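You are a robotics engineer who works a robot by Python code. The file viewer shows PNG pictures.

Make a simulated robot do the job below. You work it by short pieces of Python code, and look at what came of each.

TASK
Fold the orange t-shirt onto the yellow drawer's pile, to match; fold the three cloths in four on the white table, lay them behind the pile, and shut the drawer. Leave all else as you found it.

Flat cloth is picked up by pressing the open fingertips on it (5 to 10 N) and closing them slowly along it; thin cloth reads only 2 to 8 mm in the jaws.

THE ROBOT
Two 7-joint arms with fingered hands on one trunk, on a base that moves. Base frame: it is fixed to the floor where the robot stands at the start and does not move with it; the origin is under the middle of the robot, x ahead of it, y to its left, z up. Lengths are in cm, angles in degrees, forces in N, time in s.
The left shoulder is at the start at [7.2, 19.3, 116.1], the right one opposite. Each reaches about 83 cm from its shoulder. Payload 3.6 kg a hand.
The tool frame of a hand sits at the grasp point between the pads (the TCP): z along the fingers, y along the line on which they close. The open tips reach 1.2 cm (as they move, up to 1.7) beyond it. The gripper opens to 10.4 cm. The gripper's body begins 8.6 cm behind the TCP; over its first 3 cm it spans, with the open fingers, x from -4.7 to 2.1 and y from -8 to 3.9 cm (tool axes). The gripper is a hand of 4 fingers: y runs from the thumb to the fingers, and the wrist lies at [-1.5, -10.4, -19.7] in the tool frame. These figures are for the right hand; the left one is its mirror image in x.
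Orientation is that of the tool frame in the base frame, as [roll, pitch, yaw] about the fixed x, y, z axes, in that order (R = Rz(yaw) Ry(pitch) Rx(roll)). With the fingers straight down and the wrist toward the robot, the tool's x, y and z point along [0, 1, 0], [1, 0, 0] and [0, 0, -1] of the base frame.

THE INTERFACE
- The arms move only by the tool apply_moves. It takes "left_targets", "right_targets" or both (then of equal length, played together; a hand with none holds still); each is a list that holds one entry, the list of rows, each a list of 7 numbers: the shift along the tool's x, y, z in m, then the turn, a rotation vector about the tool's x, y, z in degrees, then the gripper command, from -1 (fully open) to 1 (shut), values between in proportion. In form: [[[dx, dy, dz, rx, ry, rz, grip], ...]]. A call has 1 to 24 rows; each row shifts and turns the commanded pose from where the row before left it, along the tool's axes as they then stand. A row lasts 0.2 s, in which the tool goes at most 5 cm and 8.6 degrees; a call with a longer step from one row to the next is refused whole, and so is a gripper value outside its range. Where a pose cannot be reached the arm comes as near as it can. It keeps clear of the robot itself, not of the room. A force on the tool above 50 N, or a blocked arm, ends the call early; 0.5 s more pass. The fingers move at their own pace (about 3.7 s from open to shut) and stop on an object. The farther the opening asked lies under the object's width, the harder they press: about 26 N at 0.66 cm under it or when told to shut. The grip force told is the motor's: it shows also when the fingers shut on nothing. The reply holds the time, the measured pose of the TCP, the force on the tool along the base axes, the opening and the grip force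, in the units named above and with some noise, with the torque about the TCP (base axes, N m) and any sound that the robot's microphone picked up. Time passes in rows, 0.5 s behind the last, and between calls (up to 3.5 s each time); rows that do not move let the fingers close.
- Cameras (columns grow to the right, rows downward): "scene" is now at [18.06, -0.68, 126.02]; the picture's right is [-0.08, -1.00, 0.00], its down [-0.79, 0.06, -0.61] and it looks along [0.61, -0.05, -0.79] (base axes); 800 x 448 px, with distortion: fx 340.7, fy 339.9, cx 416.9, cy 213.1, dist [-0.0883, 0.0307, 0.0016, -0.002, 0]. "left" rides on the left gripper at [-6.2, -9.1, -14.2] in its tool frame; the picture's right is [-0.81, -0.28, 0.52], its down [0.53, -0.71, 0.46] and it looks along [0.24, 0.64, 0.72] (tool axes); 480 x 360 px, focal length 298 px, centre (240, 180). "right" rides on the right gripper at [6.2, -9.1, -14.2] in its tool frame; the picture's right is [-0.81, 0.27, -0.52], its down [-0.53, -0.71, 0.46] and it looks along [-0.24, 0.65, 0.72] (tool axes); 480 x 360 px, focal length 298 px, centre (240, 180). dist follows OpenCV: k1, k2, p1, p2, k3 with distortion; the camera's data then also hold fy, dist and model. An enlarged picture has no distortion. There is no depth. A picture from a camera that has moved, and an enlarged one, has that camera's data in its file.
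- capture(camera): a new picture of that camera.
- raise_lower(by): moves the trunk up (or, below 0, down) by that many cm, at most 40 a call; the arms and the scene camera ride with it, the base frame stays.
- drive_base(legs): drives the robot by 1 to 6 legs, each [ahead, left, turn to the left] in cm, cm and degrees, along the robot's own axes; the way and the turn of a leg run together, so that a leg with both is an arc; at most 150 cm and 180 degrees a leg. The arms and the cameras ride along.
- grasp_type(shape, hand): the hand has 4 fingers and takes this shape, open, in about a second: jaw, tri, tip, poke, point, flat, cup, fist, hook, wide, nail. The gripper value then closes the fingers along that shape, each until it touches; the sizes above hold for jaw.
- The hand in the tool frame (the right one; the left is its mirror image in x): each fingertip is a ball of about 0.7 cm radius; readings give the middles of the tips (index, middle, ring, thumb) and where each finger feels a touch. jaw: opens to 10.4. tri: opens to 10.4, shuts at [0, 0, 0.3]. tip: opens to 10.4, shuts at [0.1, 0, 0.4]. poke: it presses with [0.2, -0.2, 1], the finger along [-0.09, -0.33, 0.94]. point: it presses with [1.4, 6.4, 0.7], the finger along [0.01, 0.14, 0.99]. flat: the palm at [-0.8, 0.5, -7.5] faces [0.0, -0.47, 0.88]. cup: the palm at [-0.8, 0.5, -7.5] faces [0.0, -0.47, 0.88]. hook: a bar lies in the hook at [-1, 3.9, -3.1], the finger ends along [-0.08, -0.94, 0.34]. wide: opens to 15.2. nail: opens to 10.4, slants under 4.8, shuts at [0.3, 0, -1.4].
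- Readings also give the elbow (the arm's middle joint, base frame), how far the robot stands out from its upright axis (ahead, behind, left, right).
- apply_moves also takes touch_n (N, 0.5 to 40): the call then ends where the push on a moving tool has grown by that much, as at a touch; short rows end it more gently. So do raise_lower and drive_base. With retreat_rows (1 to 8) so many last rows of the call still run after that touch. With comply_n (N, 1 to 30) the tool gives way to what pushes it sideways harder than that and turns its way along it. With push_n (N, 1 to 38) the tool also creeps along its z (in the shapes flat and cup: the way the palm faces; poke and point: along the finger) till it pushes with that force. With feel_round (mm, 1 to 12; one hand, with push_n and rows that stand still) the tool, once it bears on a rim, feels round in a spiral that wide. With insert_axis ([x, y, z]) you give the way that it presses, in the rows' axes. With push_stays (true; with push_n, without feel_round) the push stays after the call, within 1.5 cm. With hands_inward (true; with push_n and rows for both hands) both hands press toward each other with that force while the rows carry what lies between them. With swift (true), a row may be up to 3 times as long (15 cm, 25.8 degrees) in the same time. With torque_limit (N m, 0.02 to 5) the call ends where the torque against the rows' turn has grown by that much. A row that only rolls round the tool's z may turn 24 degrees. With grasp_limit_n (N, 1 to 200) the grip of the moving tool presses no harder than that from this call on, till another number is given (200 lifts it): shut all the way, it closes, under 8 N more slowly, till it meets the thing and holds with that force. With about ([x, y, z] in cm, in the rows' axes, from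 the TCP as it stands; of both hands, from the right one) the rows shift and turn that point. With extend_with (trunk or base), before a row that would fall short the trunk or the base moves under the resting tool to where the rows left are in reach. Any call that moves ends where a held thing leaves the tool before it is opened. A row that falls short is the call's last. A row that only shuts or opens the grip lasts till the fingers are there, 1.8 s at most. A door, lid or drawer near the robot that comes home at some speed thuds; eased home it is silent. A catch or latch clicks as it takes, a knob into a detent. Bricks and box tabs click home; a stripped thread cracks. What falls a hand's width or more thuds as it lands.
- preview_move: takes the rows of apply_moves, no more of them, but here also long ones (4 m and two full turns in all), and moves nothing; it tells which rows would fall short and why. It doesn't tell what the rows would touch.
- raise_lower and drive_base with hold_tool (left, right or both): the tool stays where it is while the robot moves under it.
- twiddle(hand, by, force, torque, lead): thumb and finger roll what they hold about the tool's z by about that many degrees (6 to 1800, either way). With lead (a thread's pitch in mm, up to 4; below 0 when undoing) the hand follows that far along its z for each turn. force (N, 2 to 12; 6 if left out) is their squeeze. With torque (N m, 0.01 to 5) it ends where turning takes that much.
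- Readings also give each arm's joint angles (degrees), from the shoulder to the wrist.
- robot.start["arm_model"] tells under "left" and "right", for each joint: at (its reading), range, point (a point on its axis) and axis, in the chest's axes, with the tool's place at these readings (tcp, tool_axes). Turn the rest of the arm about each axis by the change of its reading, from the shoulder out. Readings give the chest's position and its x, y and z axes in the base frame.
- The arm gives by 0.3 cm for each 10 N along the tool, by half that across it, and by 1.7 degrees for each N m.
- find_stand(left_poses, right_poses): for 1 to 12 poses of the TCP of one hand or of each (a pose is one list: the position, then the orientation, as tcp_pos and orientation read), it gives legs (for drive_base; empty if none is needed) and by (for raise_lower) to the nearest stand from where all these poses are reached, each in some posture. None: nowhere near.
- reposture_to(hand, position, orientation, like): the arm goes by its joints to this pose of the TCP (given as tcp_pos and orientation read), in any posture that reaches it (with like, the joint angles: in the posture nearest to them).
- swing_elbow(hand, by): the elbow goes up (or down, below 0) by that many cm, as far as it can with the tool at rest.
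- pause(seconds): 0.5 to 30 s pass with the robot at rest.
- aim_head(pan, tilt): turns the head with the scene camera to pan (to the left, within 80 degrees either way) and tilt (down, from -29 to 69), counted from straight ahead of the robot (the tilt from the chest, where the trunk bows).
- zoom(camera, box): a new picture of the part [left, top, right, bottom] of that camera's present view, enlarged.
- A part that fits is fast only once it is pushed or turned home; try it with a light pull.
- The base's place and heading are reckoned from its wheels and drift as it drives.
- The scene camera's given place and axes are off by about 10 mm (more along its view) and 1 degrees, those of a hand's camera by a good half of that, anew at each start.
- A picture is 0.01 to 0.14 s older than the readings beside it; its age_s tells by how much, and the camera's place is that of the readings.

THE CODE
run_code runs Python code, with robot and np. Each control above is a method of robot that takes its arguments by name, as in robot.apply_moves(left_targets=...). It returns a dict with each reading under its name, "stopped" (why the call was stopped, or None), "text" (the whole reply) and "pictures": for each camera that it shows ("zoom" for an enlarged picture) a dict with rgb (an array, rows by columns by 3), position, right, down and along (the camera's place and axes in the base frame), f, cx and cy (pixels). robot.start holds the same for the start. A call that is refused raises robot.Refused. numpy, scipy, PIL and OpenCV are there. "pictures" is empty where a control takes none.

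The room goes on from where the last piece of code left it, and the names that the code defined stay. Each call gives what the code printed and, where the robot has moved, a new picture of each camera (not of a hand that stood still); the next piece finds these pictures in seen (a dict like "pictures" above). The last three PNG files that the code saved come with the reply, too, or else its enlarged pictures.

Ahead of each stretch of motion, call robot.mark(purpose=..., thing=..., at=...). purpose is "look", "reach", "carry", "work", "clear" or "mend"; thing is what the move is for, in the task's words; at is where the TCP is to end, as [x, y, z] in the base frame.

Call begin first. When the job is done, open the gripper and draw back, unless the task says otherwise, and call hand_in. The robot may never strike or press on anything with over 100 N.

Request:
begin()

```text
The code runs in /workdir/runs/start0.
time_s: 0.0
left_tcp_pos: [33.69, 25.09, 78.97]
left_orientation: [-180.0, 0.0, 90.0]
left_force: [0.0, 0.0, 0.0]
left_ft_torque: [0.0, 0.0, 0.0]
left_finger_gap: 10.36
left_grip_force: 0.0
left_shape: jaw
left_fingertips: [[-0.68, 5.83, 0.3], [1.15, 5.87, 0.42], [2.83, 6.0, -0.04], [0.03, -5.85, 0.24]]
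left_joint angles: [0.5, 23.8, 9.1, 142.7, 18.6, -77.2, 13.8]
left_elbow: [-3.7, 32.3, 89.8]
right_tcp_pos: [56.11, -15.41, 89.22]
right_orientation: [-180.0, 0.0, 90.0]
right_force: [0.0, 0.0, 0.0]
right_ft_torque: [0.0, 0.0, 0.0]
right_finger_gap: 10.36
right_grip_force: 0.1
right_shape: jaw
right_fingertips: [[0.49, 5.79, 0.22], [-1.08, 5.9, 0.34], [-2.81, 5.91, 0.04], [-0.06, -5.83, 0.16]]
right_joint angles: [62.6, 24.3, -25.8, 110.1, 20.4, -95.7, 31.1]
right_elbow: [25.5, -31.0, 93.6]
trunk travel left (down, up): [-39.5, 14.1]
robot x, y, heading: [-0.16, -0.27, -0.2]
stands out: [64.0, 26.0, 39.0, 38.0]
chest position: [5.41, -0.0, 117.09]
chest axes: [[0.8774, 0.0, -0.4797], [0.0, 1.0, 0.0], [0.4797, 0.0, 0.8774]]
head pan, tilt: [-4.6, 52.2]
at 0 s; pictures: scene, right, left
```

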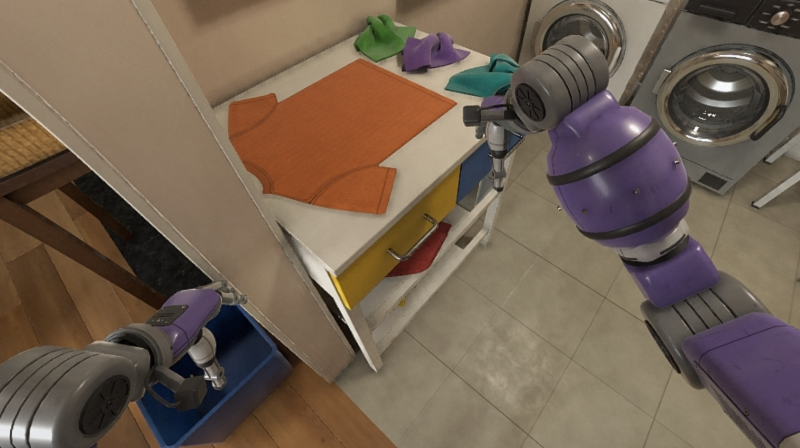

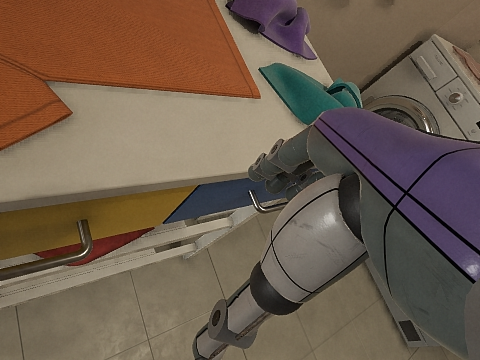

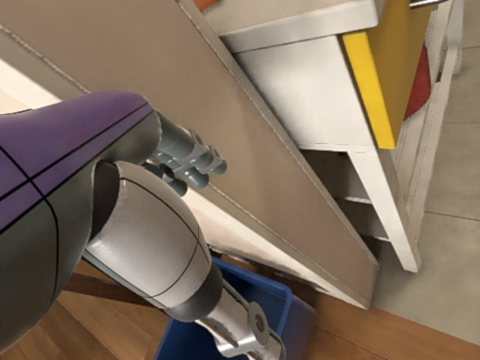

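```python
import numpy as np, cv2, json
from PIL import Image
s=robot.start
print(s.keys())
for k,v in s['pictures'].items():
    print(k,{a:(b if a!='rgb' else b.shape) for a,b in v.items()})
print(json.dumps(s['arm_model'],default=lambda o:np.array(o).tolist()))
print([m for m in dir(robot) if not m.startswith('_')])
z=robot.zoom(camera='scene',box=[200,0,560,260])
print({a:(b if a!='rgb' else b.shape) for a,b in z['pictures']['zoom'].items()})
z2=robot.zoom(camera='scene',box=[260,160,540,400])
```

```text
dict_keys(['stopped', 'text', 'time_s', 'left_tcp_pos', 'left_orientation', 'left_force', 'left_ft_torque', 'left_finger_gap', 'left_grip_force', 'left_shape', 'left_fingertips', 'left_joint angles', 'left_elbow', 'right_tcp_pos', 'right_orientation', 'right_force', 'right_ft_torque', 'right_finger_gap', 'right_grip_force', 'right_shape', 'right_fingertips', 'right_joint angles', 'right_elbow', 'trunk travel left (down, up)', 'robot x, y, heading', 'stands out', 'chest position', 'chest axes', 'head pan, tilt', 'pictures', 'arm_model'])
scene {'position': array([ 18.06,  -0.68, 126.02]), 'right': array([-0.08  , -0.9968,  0.    ]), 'down': array([-0.7875,  0.0632, -0.613 ]), 'along': array([ 0.6111, -0.0491, -0.7901]), 'f': 340.7, 'cx': 416.9, 'cy': 213.1, 'fy': 339.9, 'dist': array([-0.0883,  0.0307,  0.0016, -0.002 ,  0.    ]), 'model': 'radial', 'age_s': 0.124, 'rgb': (448, 800, 3)}
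right {'position': array([ 47.  ,  -9.15, 103.41]), 'right': array([ 0.2752, -0.8107,  0.5167]), 'down': array([-0.7126, -0.5327, -0.4565]), 'along': array([ 0.6453, -0.2426, -0.7243]), 'f': 297.9, 'cx': 240.0, 'cy': 180.0, 'age_s': 0.133, 'rgb': (360, 480, 3)}
left {'position': array([24.58, 18.9 , 93.17]), 'right': array([-0.2744, -0.81  , -0.5182]), 'down': array([-0.7143,  0.5325, -0.4541]), 'along': array([ 0.6438,  0.2456, -0.7247]), 'f': 297.9, 'cx': 240.0, 'cy': 180.0, 'age_s': 0.129, 'rgb': (360, 480, 3)}
{"left": {"at": [0.5, 23.77, 9.08, 142.68, 18.56, -77.24, 13.83], "range": [[-66.0, 170.0], [-23.0, 147.0], [-147.0, 147.0], [2.0, 144.0], [-164.0, 164.0], [-115.0, 115.0], [-172.0, 172.0]], "point": [[2.0, 12.46, 0.0], [2.0, 19.26, 0.0], [2.07, 23.03, -8.57], [5.13, 32.26, -28.34], [12.88, 31.16, -22.68], [24.48, 26.59, -7.57], [29.49, 26.59, -9.84]], "axis": [[0.0, -1.0, 0.0], [1.0, 0.0, 0.0087], [-0.008, -0.403, 0.9152], [0.1612, -0.9037, -0.3966], [-0.5919, 0.233, -0.7716], [-0.0985, -0.971, -0.2177], [-0.911, 0.0, 0.4125]], "slides": [false, false, false, false, false, false, false], "tcp": [43.1, 25.09, -19.88], "tool_axes": [[-0.0001, 1.0, 0.0], [0.8777, 0.0001, 0.4793], [0.4793, 0.0, -0.8777]]}, "right": {"at": [62.65, 24.33, -25.78, 110.06, 20.38, -95.68, 31.08], "range": [[-66.0, 170.0], [-23.0, 147.0], [-147.0, 147.0], [2.0, 144.0], [-164.0, 164.0], [-115.0, 115.0], [-172.0, 172.0]], "point": [[2.0, -12.46, 0.0], [2.0, -19.26, 0.0], [9.58, -23.12, -3.92], [28.92, -30.96, -10.97], [34.11, -26.96, -3.87], [39.22, -16.9, 12.15], [44.23, -16.9, 9.88]], "axis": [[0.0, -1.0, 0.0], [-0.4594, 0.0, -0.8882], [0.8094, -0.4119, -0.4187], [-0.1296, -0.8205, 0.5568], [0.2606, 0.5136, 0.8175], [0.2117, -0.8566, 0.4706], [0.9115, -0.0007, -0.4112]], "slides": [false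, false, false, false, false, false, false], "tcp": [57.85, -15.41, -0.13], "tool_axes": [[0.0007, 1.0, -0.0001], [0.877, -0.0006, 0.4805], [0.4805, -0.0004, -0.877]]}}
['Refused', 'start']
{'position': array([ 18.06,  -0.68, 126.02]), 'right': array([-0.08  , -0.9968,  0.    ]), 'down': array([-0.7875,  0.0632, -0.613 ]), 'along': array([ 0.6111, -0.0491, -0.7901]), 'f': 556.2, 'cx': 463.5, 'cy': 369.2, 'age_s': 0.124, 'rgb': (448, 800, 3)}
at 0 s; pictures: 002_zoom.png, 003_zoom.png
```

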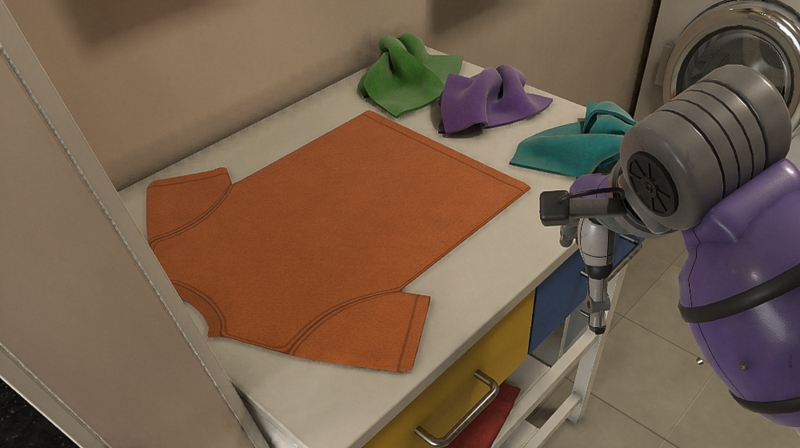

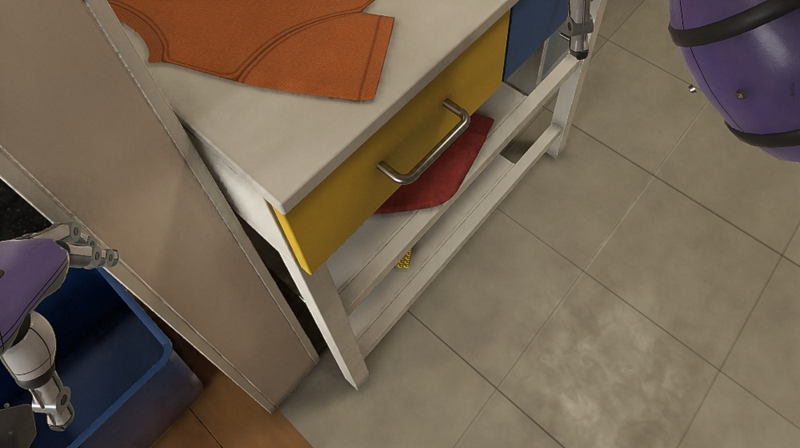

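```python
from scipy.spatial.transform import Rotation as Rot
def ray(p,u,v):
    if 'dist' in p and p.get('dist') is not None:
        K=np.array([[p['f'],0,p['cx']],[0,p.get('fy',p['f']),p['cy']],[0,0,1]])
        q=cv2.undistortPointsIter(np.array([[[u,v]]],float),K,np.array(p['dist'],float),None,None,(3,50,1e-9))[0,0]
    else:
        q=[(u-p['cx'])/p['f'],(v-p['cy'])/p.get('fy',p['f'])]
    d=np.array(p['right'])*q[0]+np.array(p['down'])*q[1]+np.array(p['along'])
    return np.array(p['position'],float),d/np.linalg.norm(d)
def onz(p,u,v,z):
    o,d=ray(p,u,v); return o+d*(z-o[2])/d[2]
def proj(p,X):
    X=np.atleast_2d(np.array(X,float))-np.array(p['position'])
    c=np.stack([X@p['right'],X@p['down'],X@p['along']],1)
    x=c[:,0]/c[:,2];y=c[:,1]/c[:,2]
    if 'dist' in p and p.get('dist') is not None:
        k1,k2,p1,p2,k3=p['dist'];r2=x*x+y*y;g=1+k1*r2+k2*r2*r2+k3*r2**3
        x,y=x*g+2*p1*x*y+p2*(r2+2*x*x),y*g+p1*(r2+2*y*y)+2*p2*x*y
    return np.stack([x*p['f']+p['cx'],y*p.get('fy',p['f'])+p['cy']],1)
def tri(obs):
    A=np.zeros((3,3));b=np.zeros(3);R=[ray(*o) for o in obs]
    for o,d in R:
        M=np.eye(3)-np.outer(d,d);A+=M;b+=M@o
    X=np.linalg.solve(A,b)
    return X,[round(float(np.linalg.norm(np.cross(X-o,d))),2) for o,d in R]
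def save(p,name,scale=1,box=None):
    im=Image.fromarray(p['rgb'] if isinstance(p,dict) else p)
    if box: im=im.crop(box)
    if scale!=1: im=im.resize((int(im.width*scale),int(im.height*scale)),Image.LANCZOS)
    im.save(name)
np.set_printoptions(precision=2,suppress=True)
P0=s['pictures']
zs=z['pictures']['zoom']
save(P0['scene'],'a.png',2); save(P0['right'],'b.png',2.5); save(P0['left'],'c.png',2.5)
print(tri([(zs,529,187),(P0['right'],260,97)]))
print(tri([(zs,430,296),(P0['right'],72,113)]))
print(tri([(zs,510,164),(P0['right'],259,68)]))
print(tri([(zs,402,290),(P0['right'],45,81)]))
```

```text
(array([103.79, -19.15,  66.81]), [0.44, 0.44])
(array([63.34, -0.68, 80.97]), [0.34, 0.34])
(array([ 99.81, -14.7 ,  74.21]), [0.34, 0.34])
(array([64.65,  2.54, 80.93]), [0.28, 0.28])
at 0 s; pictures: a.png, b.png, c.png
```

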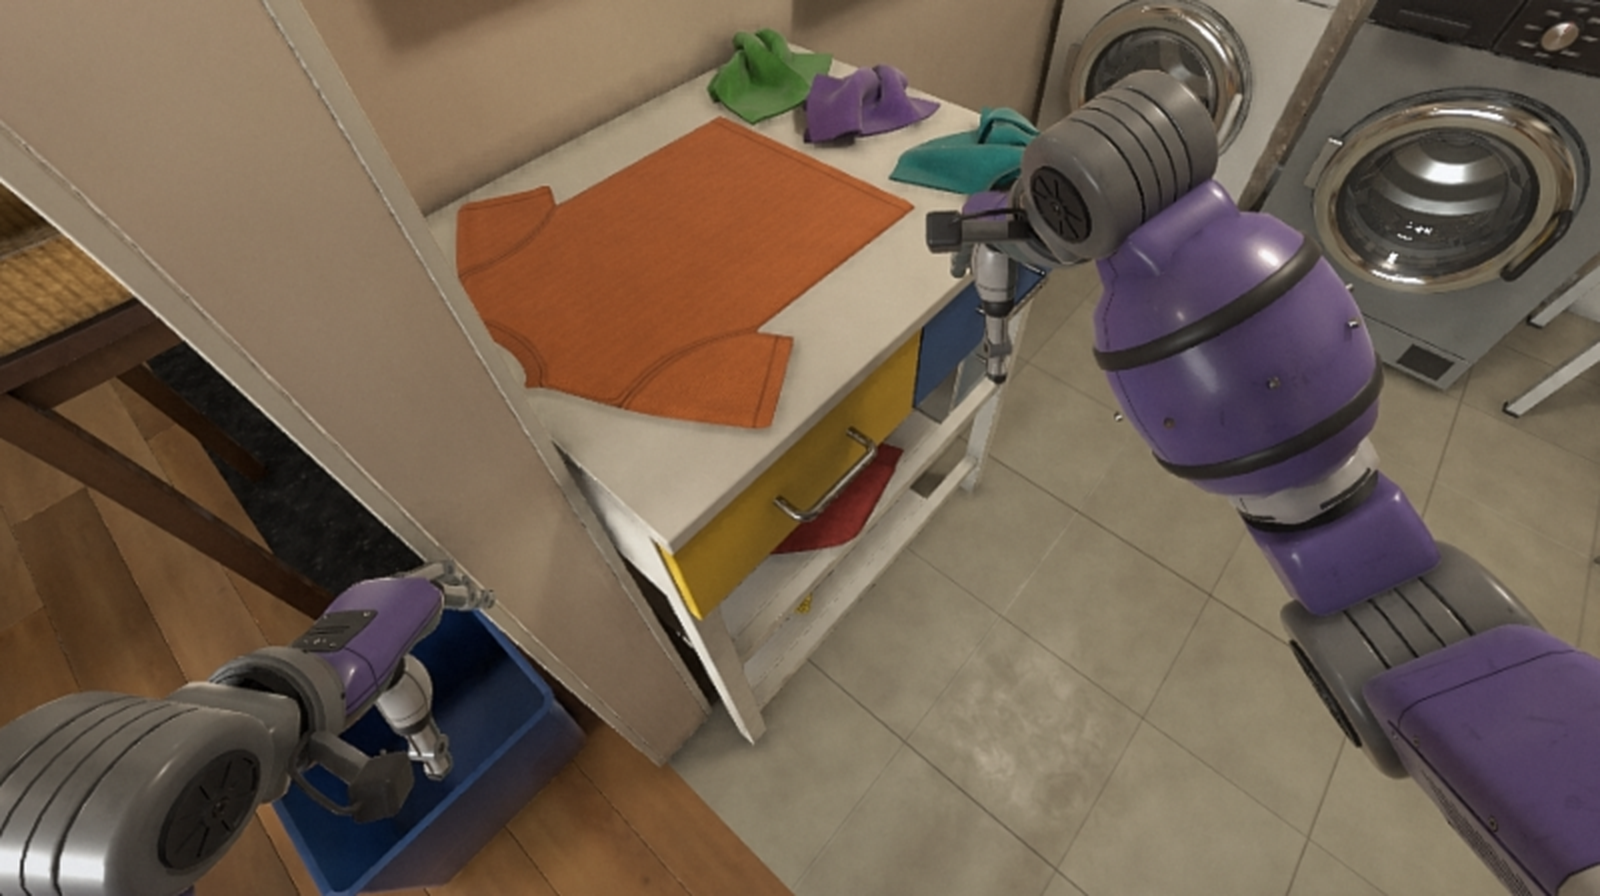

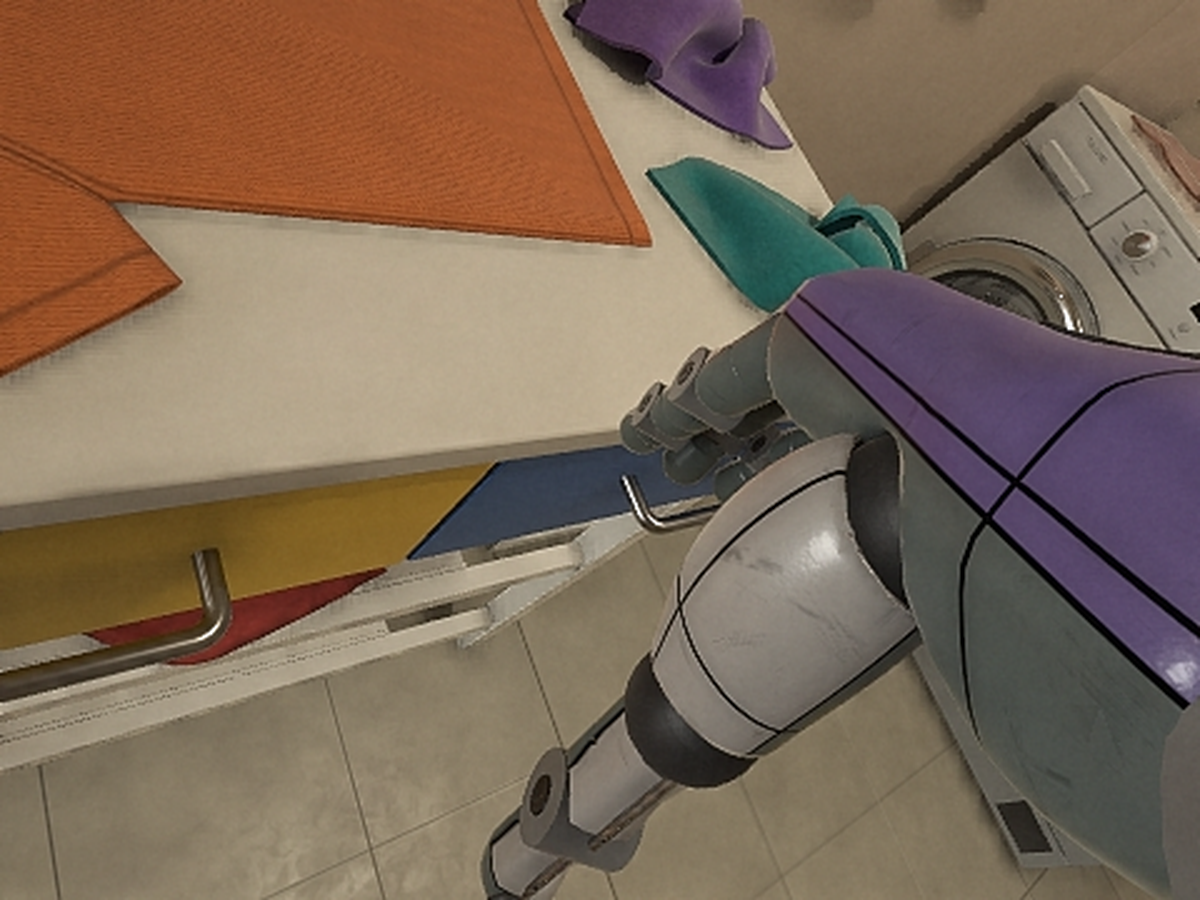

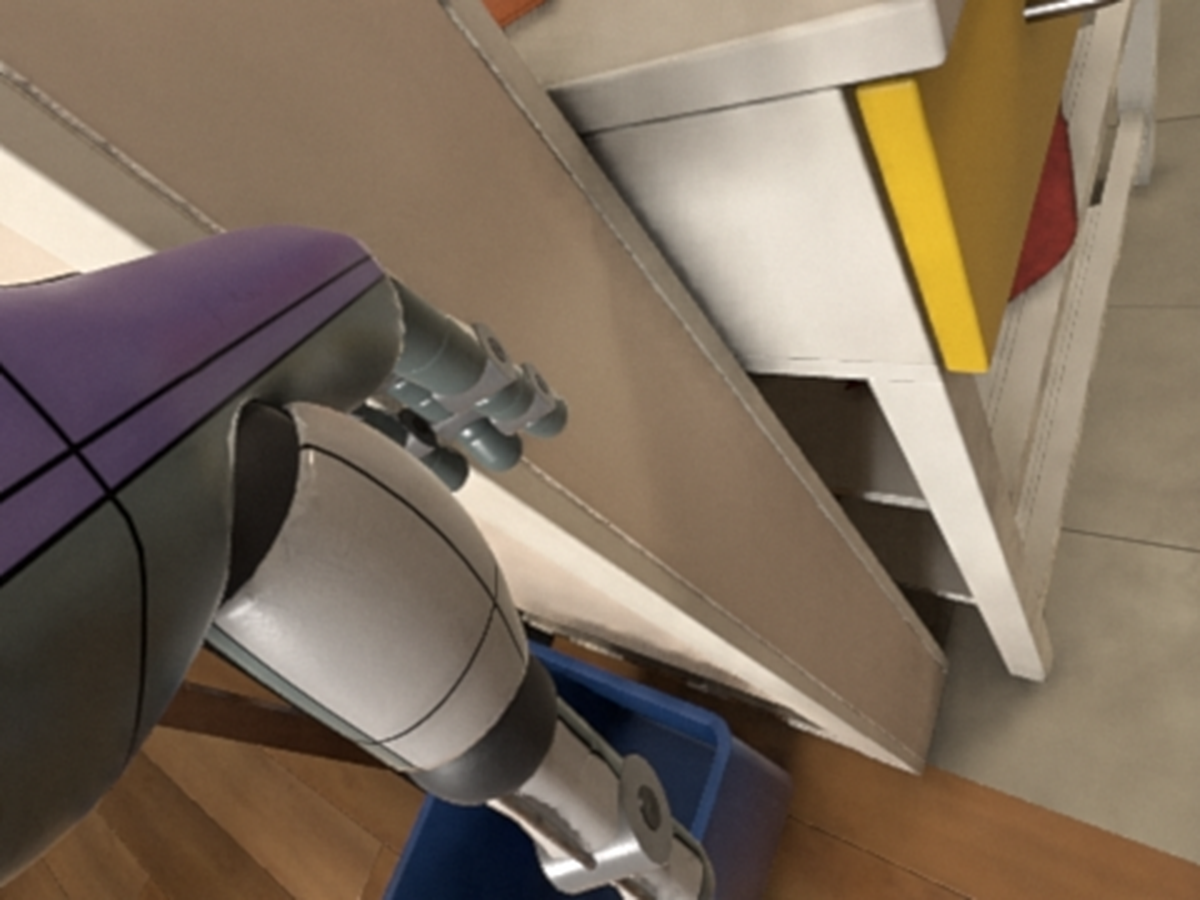

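```python
S=P0['scene'];L=P0['left'];R_=P0['right']
print('drawer bottom corner',tri([(S,702/2,620/2),(L,987/2.5,372/2.5)]))
print('table lower corner',tri([(S,675/2,553/2),(L,945/2.5,63/2.5)]))
print('leg foot',tri([(S,753/2,742/2),(L,1043/2.5,682/2.5)]),onz(S,753/2,742/2,0),onz(L,1043/2.5,682/2.5,0))
print('far leg foot',onz(S,975/2,492/2,0),onz(R_,465/2.5,645/2.5,0))
print('jamb',onz(S,663/2,766/2,0),onz(S,710/2,708/2,0),onz(L,921/2.5,773/2.5,0),onz(L,946/2.5,662/2.5,0))
print('handle right root',tri([(S,851/2,431/2),(R_,206/2.5,551/2.5)]))
print('handle left root',tri([(S,779/2,499/2),(L,1027/2.5,14/2.5)]))
for zt in (76,78,80):
    print(zt)
    for n,(u,v) in dict(fl=(667,540),fe=(975,268),br=(793,42),be=(430,215),re=(985,112),hemN=(914,207),hemF=(721,116),slN1=(793,337),slN2=(771,428),slF1=(549,185),slF2=(459,209)).items():
        print('  ',n,onz(S,u/2,v/2,zt))
print('washers',onz(S,1445/2,389/2,0),onz(S,1250/2,205/2,0),onz(S,1505/2,412/2,0),onz(S,1530/2,322/2,0))
print('bin',onz(S,585/2,740/2,0),onz(S,440/2,890/2,0))
```

```text
drawer bottom corner (array([45.69, 10.58, 58.84]), [0.21, 0.21])
table lower corner (array([44.13,  9.94, 77.11]), [0.01, 0.01])
leg foot (array([ 49.2,  12.4, -13.9]), [1.07, 1.07]) [47.1  11.06  0.  ] [45.05 13.32  0.  ]
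far leg foot [ 94.87 -37.86   0.  ] [ 92.1  -35.09   0.  ]
jamb [44.23 26.53  0.  ] [53.49 18.68  0.  ] [42.13 29.27  0.  ] [51.22 20.68  0.  ]
handle right root (array([58.91, -5.73, 72.19]), [0.06, 0.06])
handle left root (array([53.66,  1.85, 68.87]), [0.0, 0.0])
76
   fl [45.96 10.9  76.  ]
   fe [ 78.43 -21.81  76.  ]
   br [142.11  -3.59  76.  ]
   be [95.22 44.99 76.  ]
   re [114.85 -31.37  76.  ]
   hemN [ 90.86 -16.68  76.  ]
   hemF [116.45   8.19  76.  ]
   slN1 [68.78 -0.51 76.  ]
   slN2 [57.    2.03 76.  ]
   slF1 [100.31  30.58  76.  ]
   slF2 [96.11 41.46 76.  ]
78
   fl [44.85 10.44 78.  ]
   fe [ 76.02 -20.96  78.  ]
   br [137.15  -3.47  78.  ]
   be [92.13 43.16 78.  ]
   re [110.98 -30.14  78.  ]
   hemN [ 87.95 -16.04  78.  ]
   hemF [112.52   7.84  78.  ]
   slN1 [66.76 -0.52 78.  ]
   slN2 [55.45  1.93 78.  ]
   slF1 [97.02 29.33 78.  ]
   slF2 [92.98 39.78 78.  ]
80
   fl [43.73  9.98 80.  ]
   fe [ 73.61 -20.12  80.  ]
   br [132.19  -3.35  80.  ]
   be [89.05 41.33 80.  ]
   re [107.11 -28.92  80.  ]
   hemN [ 85.04 -15.4   80.  ]
   hemF [108.58   7.48  80.  ]
   slN1 [64.73 -0.53 80.  ]
   slN2 [53.89  1.82 80.  ]
   slF1 [93.73 28.08 80.  ]
   slF2 [89.86 38.09 80.  ]
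washers [ 115.35 -168.79   -0.  ] [ 197.52 -153.87    0.  ] [ 106.78 -179.92    0.  ] [ 137.9  -212.03    0.  ]
bin [49.41 40.55  0.  ] [27.87 60.86  0.  ]
at 0 s; pictures: none, as the robot has not moved
```

```python
robot.mark(purpose='look',thing='the way to the white table',at=[56,-15,89])
r=robot.aim_head(pan=-75,tilt=50)
print(r['text'])
```

```text
time_s: 1.8
left_tcp_pos: [33.69, 25.09, 78.97]
left_orientation: [-180.0, 0.0, 90.0]
left_force: [0.1, 0.2, -0.1]
left_ft_torque: [-0.03, 0.01, -0.02]
left_finger_gap: 10.36
left_grip_force: 0.0
left_shape: jaw
left_fingertips: [[-0.68, 5.83, 0.3], [1.15, 5.87, 0.42], [2.83, 6.0, -0.04], [0.03, -5.85, 0.24]]
left_joint angles: [0.5, 23.8, 9.1, 142.7, 18.6, -77.2, 13.8]
left_elbow: [-3.7, 32.3, 89.8]
right_tcp_pos: [56.11, -15.41, 89.22]
right_orientation: [-180.0, 0.0, 90.0]
right_force: [0.0, 0.0, 0.1]
right_ft_torque: [0.0, 0.01, 0.0]
right_finger_gap: 10.36
right_grip_force: 0.1
right_shape: jaw
right_fingertips: [[0.49, 5.79, 0.22], [-1.08, 5.9, 0.34], [-2.81, 5.91, 0.04], [-0.06, -5.83, 0.16]]
right_joint angles: [62.6, 24.3, -25.8, 110.1, 20.4, -95.7, 31.1]
right_elbow: [25.5, -31.0, 93.6]
trunk travel left (down, up): [-39.5, 14.1]
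robot x, y, heading: [-0.16, -0.27, -0.2]
stands out: [64.0, 26.0, 39.0, 38.0]
chest position: [5.41, -0.0, 117.09]
chest axes: [[0.8774, 0.0, -0.4797], [0.0, 1.0, 0.0], [0.4797, 0.0, 0.8774]]
head pan, tilt: [-75.0, 50.0]
at 2 s; pictures: scene
```

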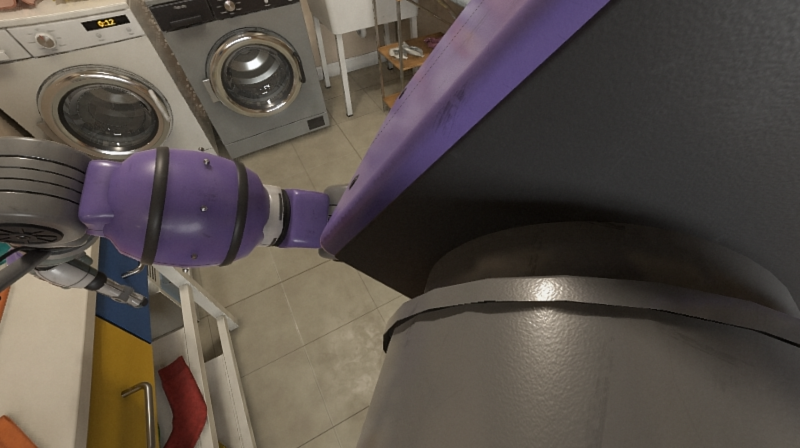

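```python
from scipy.spatial.transform import Slerp
ST={'r':r}
TF={'o':np.array([44.,10.]),'h':44.6}   # table frame: X into the table, Y left, origin front left corner
def Rz(d): return Rot.from_euler('z',d,degrees=True).as_matrix()
def T2B(p):
    p=np.array(p,float); return (Rz(TF['h'])@p.T).T+np.r_[TF['o'],0]
def B2T(p):
    p=np.array(p,float); return (Rz(-TF['h'])@(p-np.r_[TF['o'],0]).T).T
R0=np.array([[0,1,0],[1,0,0],[0,0,-1.]]).T
def ORI(yaw=0,tilt=0,roll=0,h=None):
    # yaw: heading of the thumb->fingers line in the table frame; tilt: fingers swung forward; roll about that line
    h=TF['h'] if h is None else h
    return Rz(h+yaw)@Rot.from_euler('y',-tilt,degrees=True).as_matrix()@Rot.from_euler('x',roll,degrees=True).as_matrix()@R0
def pose(hand):
    r=ST['r']; return np.array(r[hand+'_tcp_pos'],float),Rot.from_euler('xyz',r[hand+'_orientation'],degrees=True).as_matrix()
GR={'left':-1.,'right':-1.}
def gv(gap): return float(np.clip(1-2*gap/10.4,-1,1))
def plan(W,v=4.0,w=7.5,ease=True,smooth=0):
    # W: {hand:[(pos_base,R or None,grip or None),...]} ; gives {hand:[(p,R,g)...]} one per row
    hands=list(W);n=len(W[hands[0]])
    K={}
    for h in hands:
        p,R=pose(h);g=GR[h];K[h]=[(p,R,g)]
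        for q in W[h]:
            p=np.array(q[0],float) if q[0] is not None else p
            R=q[1] if len(q)>1 and q[1] is not None else R
            g=q[2] if len(q)>2 and q[2] is not None else g
            K[h].append((p,R,g))
    vs=v if hasattr(v,'__len__') else [v]*n
    dur=[]
    for i in range(n):
        d=1e-3
        for h in hands:
            a,b=K[h][i],K[h][i+1]
            d=max(d,np.linalg.norm(b[0]-a[0])/vs[i],np.degrees(Rot.from_matrix(a[1].T@b[1]).magnitude())/w)
        dur.append(d)
    cum=np.r_[0,np.cumsum(dur)];T=cum[-1]
    if ease and T>2:
        N=int(np.ceil(T+1.5));wt=np.ones(N);wt[0]=wt[-1]=0.45
        if N>4: wt[1]=wt[-2]=0.85
        while T/wt.sum()>1: wt=np.insert(wt,len(wt)//2,1)
    else: wt=np.ones(max(1,int(np.ceil(T))))
    ts=np.cumsum(wt)/wt.sum()*T
    out={}
    for h in hands:
        sl=Slerp(cum,Rot.from_matrix([k[1] for k in K[h]]))
        P=np.array([k[0] for k in K[h]]);G=[k[2] for k in K[h]]
        pts=np.stack([np.interp(ts,cum,P[:,j]) for j in range(3)],1)
        for _ in range(smooth):
            e=np.vstack([P[:1],pts]);pts[:-1]=0.25*e[:-2]+0.5*e[1:-1]+0.25*e[2:]
        out[h]=[(pts[i],sl(min(t,T)).as_matrix(),float(np.interp(t,cum,G))) for i,t in enumerate(ts)]
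    return out
def rows(h,path,start=None):
    p,R=start or pose(h);o=[]
    for q,Q,g in path:
        o.append([float(x) for x in np.r_[R.T@(q-p)/100,np.degrees(Rot.from_matrix(R.T@Q).as_rotvec()),np.clip(g,-1,1)]]);p,R=q,Q
    return o
def show(r=None,hands=('left','right')):
    r=r or ST['r']
    print('t',r['time_s'],'stopped:',r['stopped'])
    for h in hands:
        R=Rz(-TF['h'])@Rot.from_euler('xyz',r[h+'_orientation'],degrees=True).as_matrix()@R0.T
        e=Rot.from_matrix(R).as_euler('xyz',degrees=True)
        print(' ',h,'T',B2T(r[h+'_tcp_pos']),'yaw,tilt,roll',np.round([e[2],-e[1],e[0]],1),'F',np.round(Rz(-TF['h'])@np.array(r[h+'_force']),1),'gap',r[h+'_finger_gap'],'gf',r[h+'_grip_force'],'elb',np.round(B2T(r[h+'_elbow'])),'q',np.round(r[h+'_joint angles']))
    known=('time_s','left_','right_','trunk','robot x','stands','chest','head')
    for ln in r['text'].split('\n'):
        if not ln.startswith(known) or 'touch' in ln or 'mean' in ln: print('  |',ln)
def where():
    r=ST['r'];x,y,hd=r['robot x, y, heading']
    print('robot T',B2T([x,y,0])[:2],'hd',round(hd-TF['h'],1),'chest',B2T(r['chest position']),'bow',round(np.degrees(np.arcsin(-r['chest axes'][0][2])),1),'travel',r['trunk travel left (down, up)'],'out',r['stands out'],'head',r['head pan, tilt'])
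def run(paths,quiet=False,**kw):
    RW={h:rows(h,p) for h,p in paths.items()};N=len(next(iter(RW.values())))
    k=int(np.ceil(N/24));cuts=np.linspace(0,N,k+1).round().astype(int)
    for a,b in zip(cuts[:-1],cuts[1:]):
        r=robot.apply_moves(**{h+'_targets':[RW[h][a:b]] for h in RW},**kw);ST['r']=r
        for h in RW: GR[h]=RW[h][b-1][6]
        if r['stopped']: break
    if not quiet: show(r,list(paths))
    return r
def prev(paths):
    RW={h:rows(h,p) for h,p in paths.items()}
    if len(next(iter(RW.values())))>24:
        N=len(next(iter(RW.values())));ix=np.linspace(0,N-1,25).round().astype(int)[1:]
        RW={h:rows(h,[p[i] for i in ix]) for h,p in paths.items()}
    t=robot.preview_move(**{h+'_targets':[RW[h]] for h in RW})['text'];print(t);return t
def do(f,**kw):
    r=f(**kw);ST['r']=r;return r
print({a:b for a,b in seen['scene'].items() if a!='rgb'})
pl=plan({'left':[([37,20,87],ORI(0,20,h=0),None),([41,13,91],ORI(0,45,h=0),gv(6))]},smooth=1)
prev(pl)
where()
```

```text
{'position': array([ 11.91,  -8.38, 126.34]), 'right': array([-0.97, -0.26,  0.  ]), 'down': array([-0.2 ,  0.74, -0.64]), 'along': array([ 0.17, -0.62, -0.77]), 'f': 340.7, 'cx': 416.9, 'cy': 213.1, 'fy': 339.9, 'dist': array([-0.09,  0.03,  0.  , -0.  ,  0.  ]), 'model': 'radial', 'age_s': 0.106}
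left hand would fall short: row 1, 2, 3, 4, 5 (row 1: joint 4 at its end (1 is at the shoulder); short by 0.9 cm and 1.0 degrees; the last pose is in reach with the trunk moved by 5.0 cm; with extend_with the robot looks for a place from which the rows are in reach)
left fingertips at the last pose, as now bent (base frame): [[45.3, 12.4, 94.9], [45.5, 14.1, 94.9], [45.2, 15.8, 95.3], [37.0, 13.0, 86.7]]
robot T [-38.65  23.69] hd -44.8 chest [-34.5   19.98 117.09] bow 28.7 travel [-39.5, 14.1] out [64.0, 26.0, 39.0, 38.0] head [-75.0, 50.0]
at 2 s; pictures: scene
```

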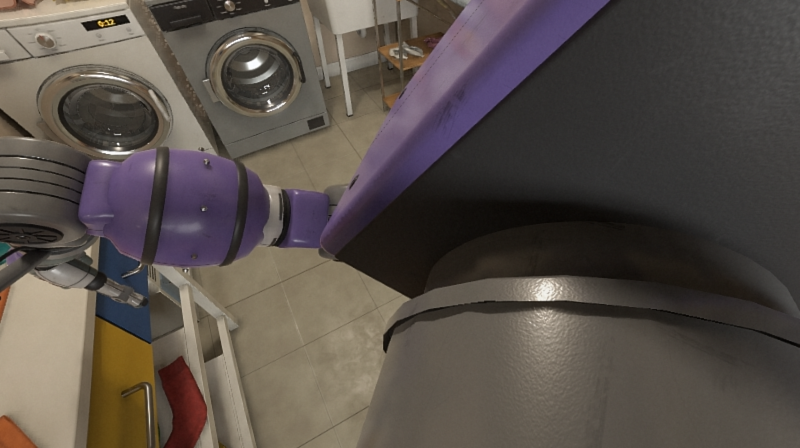

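```python
pl=plan({'left':[([36,19,80],ORI(0,25,h=0),None),([41,13,90],ORI(0,52,h=0),gv(7))]},smooth=1)
t=prev(pl)
if 'short' not in t:
    robot.mark(purpose='reach',thing="yellow drawer's handle",at=[41,13,90])
    run(pl)
def leg_to(X,Y,hd=0,frm=None):
    x,y,h=frm or ST['r']['robot x, y, heading']
    tgt=T2B([X,Y,0])[:2];w=TF['h']+hd-h
    d=(Rz(-h-w/2)@np.r_[tgt-[x,y],0])[:2]
    a=np.radians(w/2);k=np.sin(a)/a if abs(a)>1e-6 else 1
    return [float(d[0]/k),float(d[1]/k),float(w)],(tgt[0],tgt[1],h+w)
l1,f=leg_to(-42,-8,-22);l2,f=leg_to(-54,-27,0,f)
print(l1,l2)
# clearance of the hands along the way
x,y,h=ST['r']['robot x, y, heading']
for l in (l1,l2):
    for i in range(8):
        d=Rz(h+l[2]/16)@np.array([l[0]/8,l[1]/8,0]);x+=d[0];y+=d[1];h+=l[2]/8
        print(B2T([x,y,0])[:2],[B2T(np.array([x,y,0])+Rz(h)@np.array(q))[:2] for q in ([47,18,0],[63,-13,0],[-3,38,0])])
```

```text
every row is in reach
left fingertips at the last pose, as now bent (base frame): [[44.8, 12.4, 94.4], [44.9, 14.1, 94.4], [44.7, 15.8, 94.7], [37.5, 13.0, 85.2]]
t 4.1 stopped: None
  left T [-0.06  4.26 90.01] yaw,tilt,roll [-44.6  51.8   0. ] F [-0.1 -0.1  0.2] gap 7.04 gf 0.1 elb [-32.  44.  89.] q [ -8.   0. -12. 141. -34. -18.  26.]
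  | left joints allow a turn about the tool's z of: [30.0, 0.0]
[14.751137844392522, -28.489556238544452, 22.8] [-8.204463471881867, -21.069820492836698, 22.0]
[-39.76  19.84] [array([7.23, 1.81]), array([ -1.59, -31.94]), array([-16.59,  50.11])]
[-40.67  15.93] [array([7.15, 0.26]), array([  0.02, -33.89]), array([-19.03,  47.32])]
[-41.39  11.99] [array([ 7.16, -1.29]), array([  1.73, -35.75]), array([-21.34,  44.41])]
[-41.91   8.01] [array([ 7.24, -2.83]), array([  3.53, -37.52]), array([-23.5 ,  41.39])]
[-42.23   4.02] [array([ 7.39, -4.37]), array([  5.42, -39.2 ]), array([-25.5 ,  38.27])]
[-42.35   0.01] [array([ 7.63, -5.9 ]), array([  7.38, -40.79]), array([-27.35,  35.05])]
[-42.28  -4.  ] [array([ 7.94, -7.42]), array([  9.43, -42.27]), array([-29.03,  31.74])]
[-42.  -8.] [array([ 8.32, -8.92]), array([ 11.54, -43.66]), array([-30.55,  28.35])]
[-43.89 -10.11] [array([ 6.42, -8.61]), array([ 11.3 , -43.15]), array([-34.19,  26.76])]
[-45.67 -12.3 ] [array([ 4.5 , -8.39]), array([ 11.04, -42.66]), array([-37.76,  24.99])]
[-47.35 -14.57] [array([ 2.58, -8.26]), array([ 10.76, -42.18]), array([-41.23,  23.05])]
[-48.92 -16.93] [array([ 0.66, -8.23]), array([ 10.45, -41.71]), array([-44.61,  20.95])]
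[-50.37 -19.35] [array([-1.27, -8.28]), array([ 10.12, -41.26]), array([-47.88,  18.69])]
[-51.7  -21.84] [array([-3.19, -8.43]), array([  9.76, -40.82]), array([-51.04,  16.27])]
[-52.91 -24.4 ] [array([-5.1 , -8.67]), array([  9.39, -40.4 ]), array([-54.09,  13.7 ])]
[-54.   -27.01] [array([-7.  , -9.01]), array([  9.  , -40.01]), array([-57.  ,  10.99])]
at 4 s; pictures: scene, left
```

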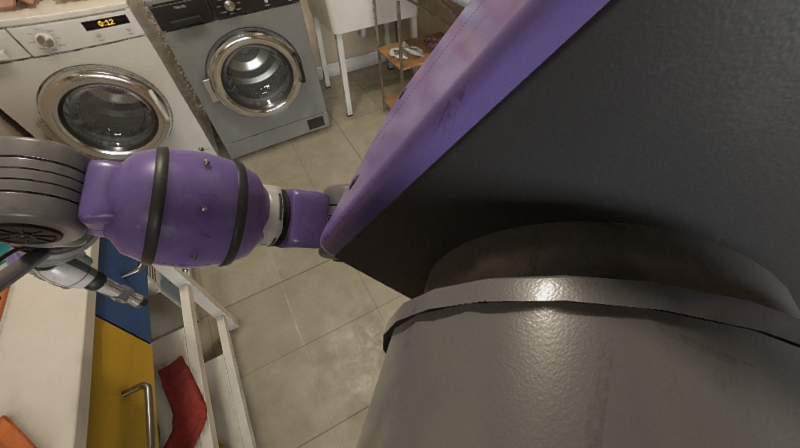

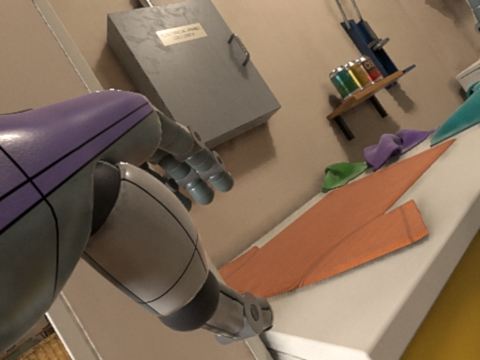

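```python
PL1=seen['left']
l1,f=leg_to(-44,-8,-22);l2,f=leg_to(-54,-27,0,f)
robot.mark(purpose='reach',thing="yellow drawer's handle",at=T2B([-13,-14,90]).tolist())
r=do(robot.drive_base,legs=[l1,l2]);show();where()
r=do(robot.aim_head,pan=0,tilt=45);where()
```

```text
t 10.1 stopped: None
  left T [-12.01 -14.52  89.99] yaw,tilt,roll [-1.1 51.8 -0.2] F [0.1 0.2 0.2] gap 6.98 gf 0.0 elb [-62.  -6.  89.] q [ -7.   4. -14. 141. -42. -20.  36.]
  right T [  2.51 -43.27  89.21] yaw,tilt,roll [-1.3  0.   0. ] F [0.1 0.1 0.1] gap 10.36 gf 0.0 elb [-28. -58.  94.] q [ 63.  24. -26. 110.  20. -96.  31.]
robot T [-53.45 -26.83] hd -0.9 chest [-47.82 -26.76 117.05] bow 28.7 travel [-39.4, 14.2] out [64.0, 26.0, 27.0, 38.0] head [-75.0, 50.0]
robot T [-53.46 -26.86] hd -0.9 chest [-47.85 -26.84 117.05] bow 28.7 travel [-39.4, 14.2] out [64.0, 26.0, 27.0, 38.0] head [0.0, 44.9]
at 12 s; pictures: scene, right, left
```

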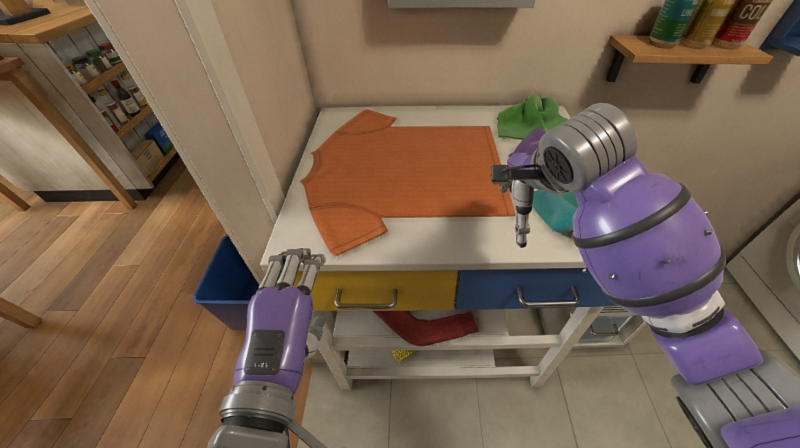

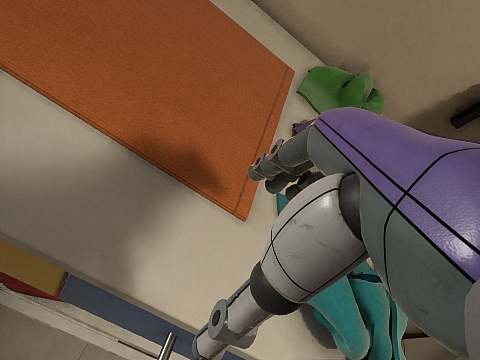

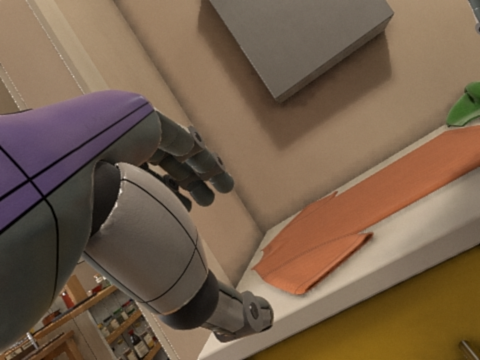

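```python
P1=dict(seen)
def zoom(box,cam='scene'): return robot.zoom(camera=cam,box=box)['pictures']['zoom']
Z1=zoom([250,90,570,270]);Z2=zoom([280,240,480,352])
save(Z1,'a.png',2);save(Z2,'b.png',2);save(P1['right'],'c.png',2.5)
```

```text
at 12 s; pictures: a.png, b.png, c.png
```

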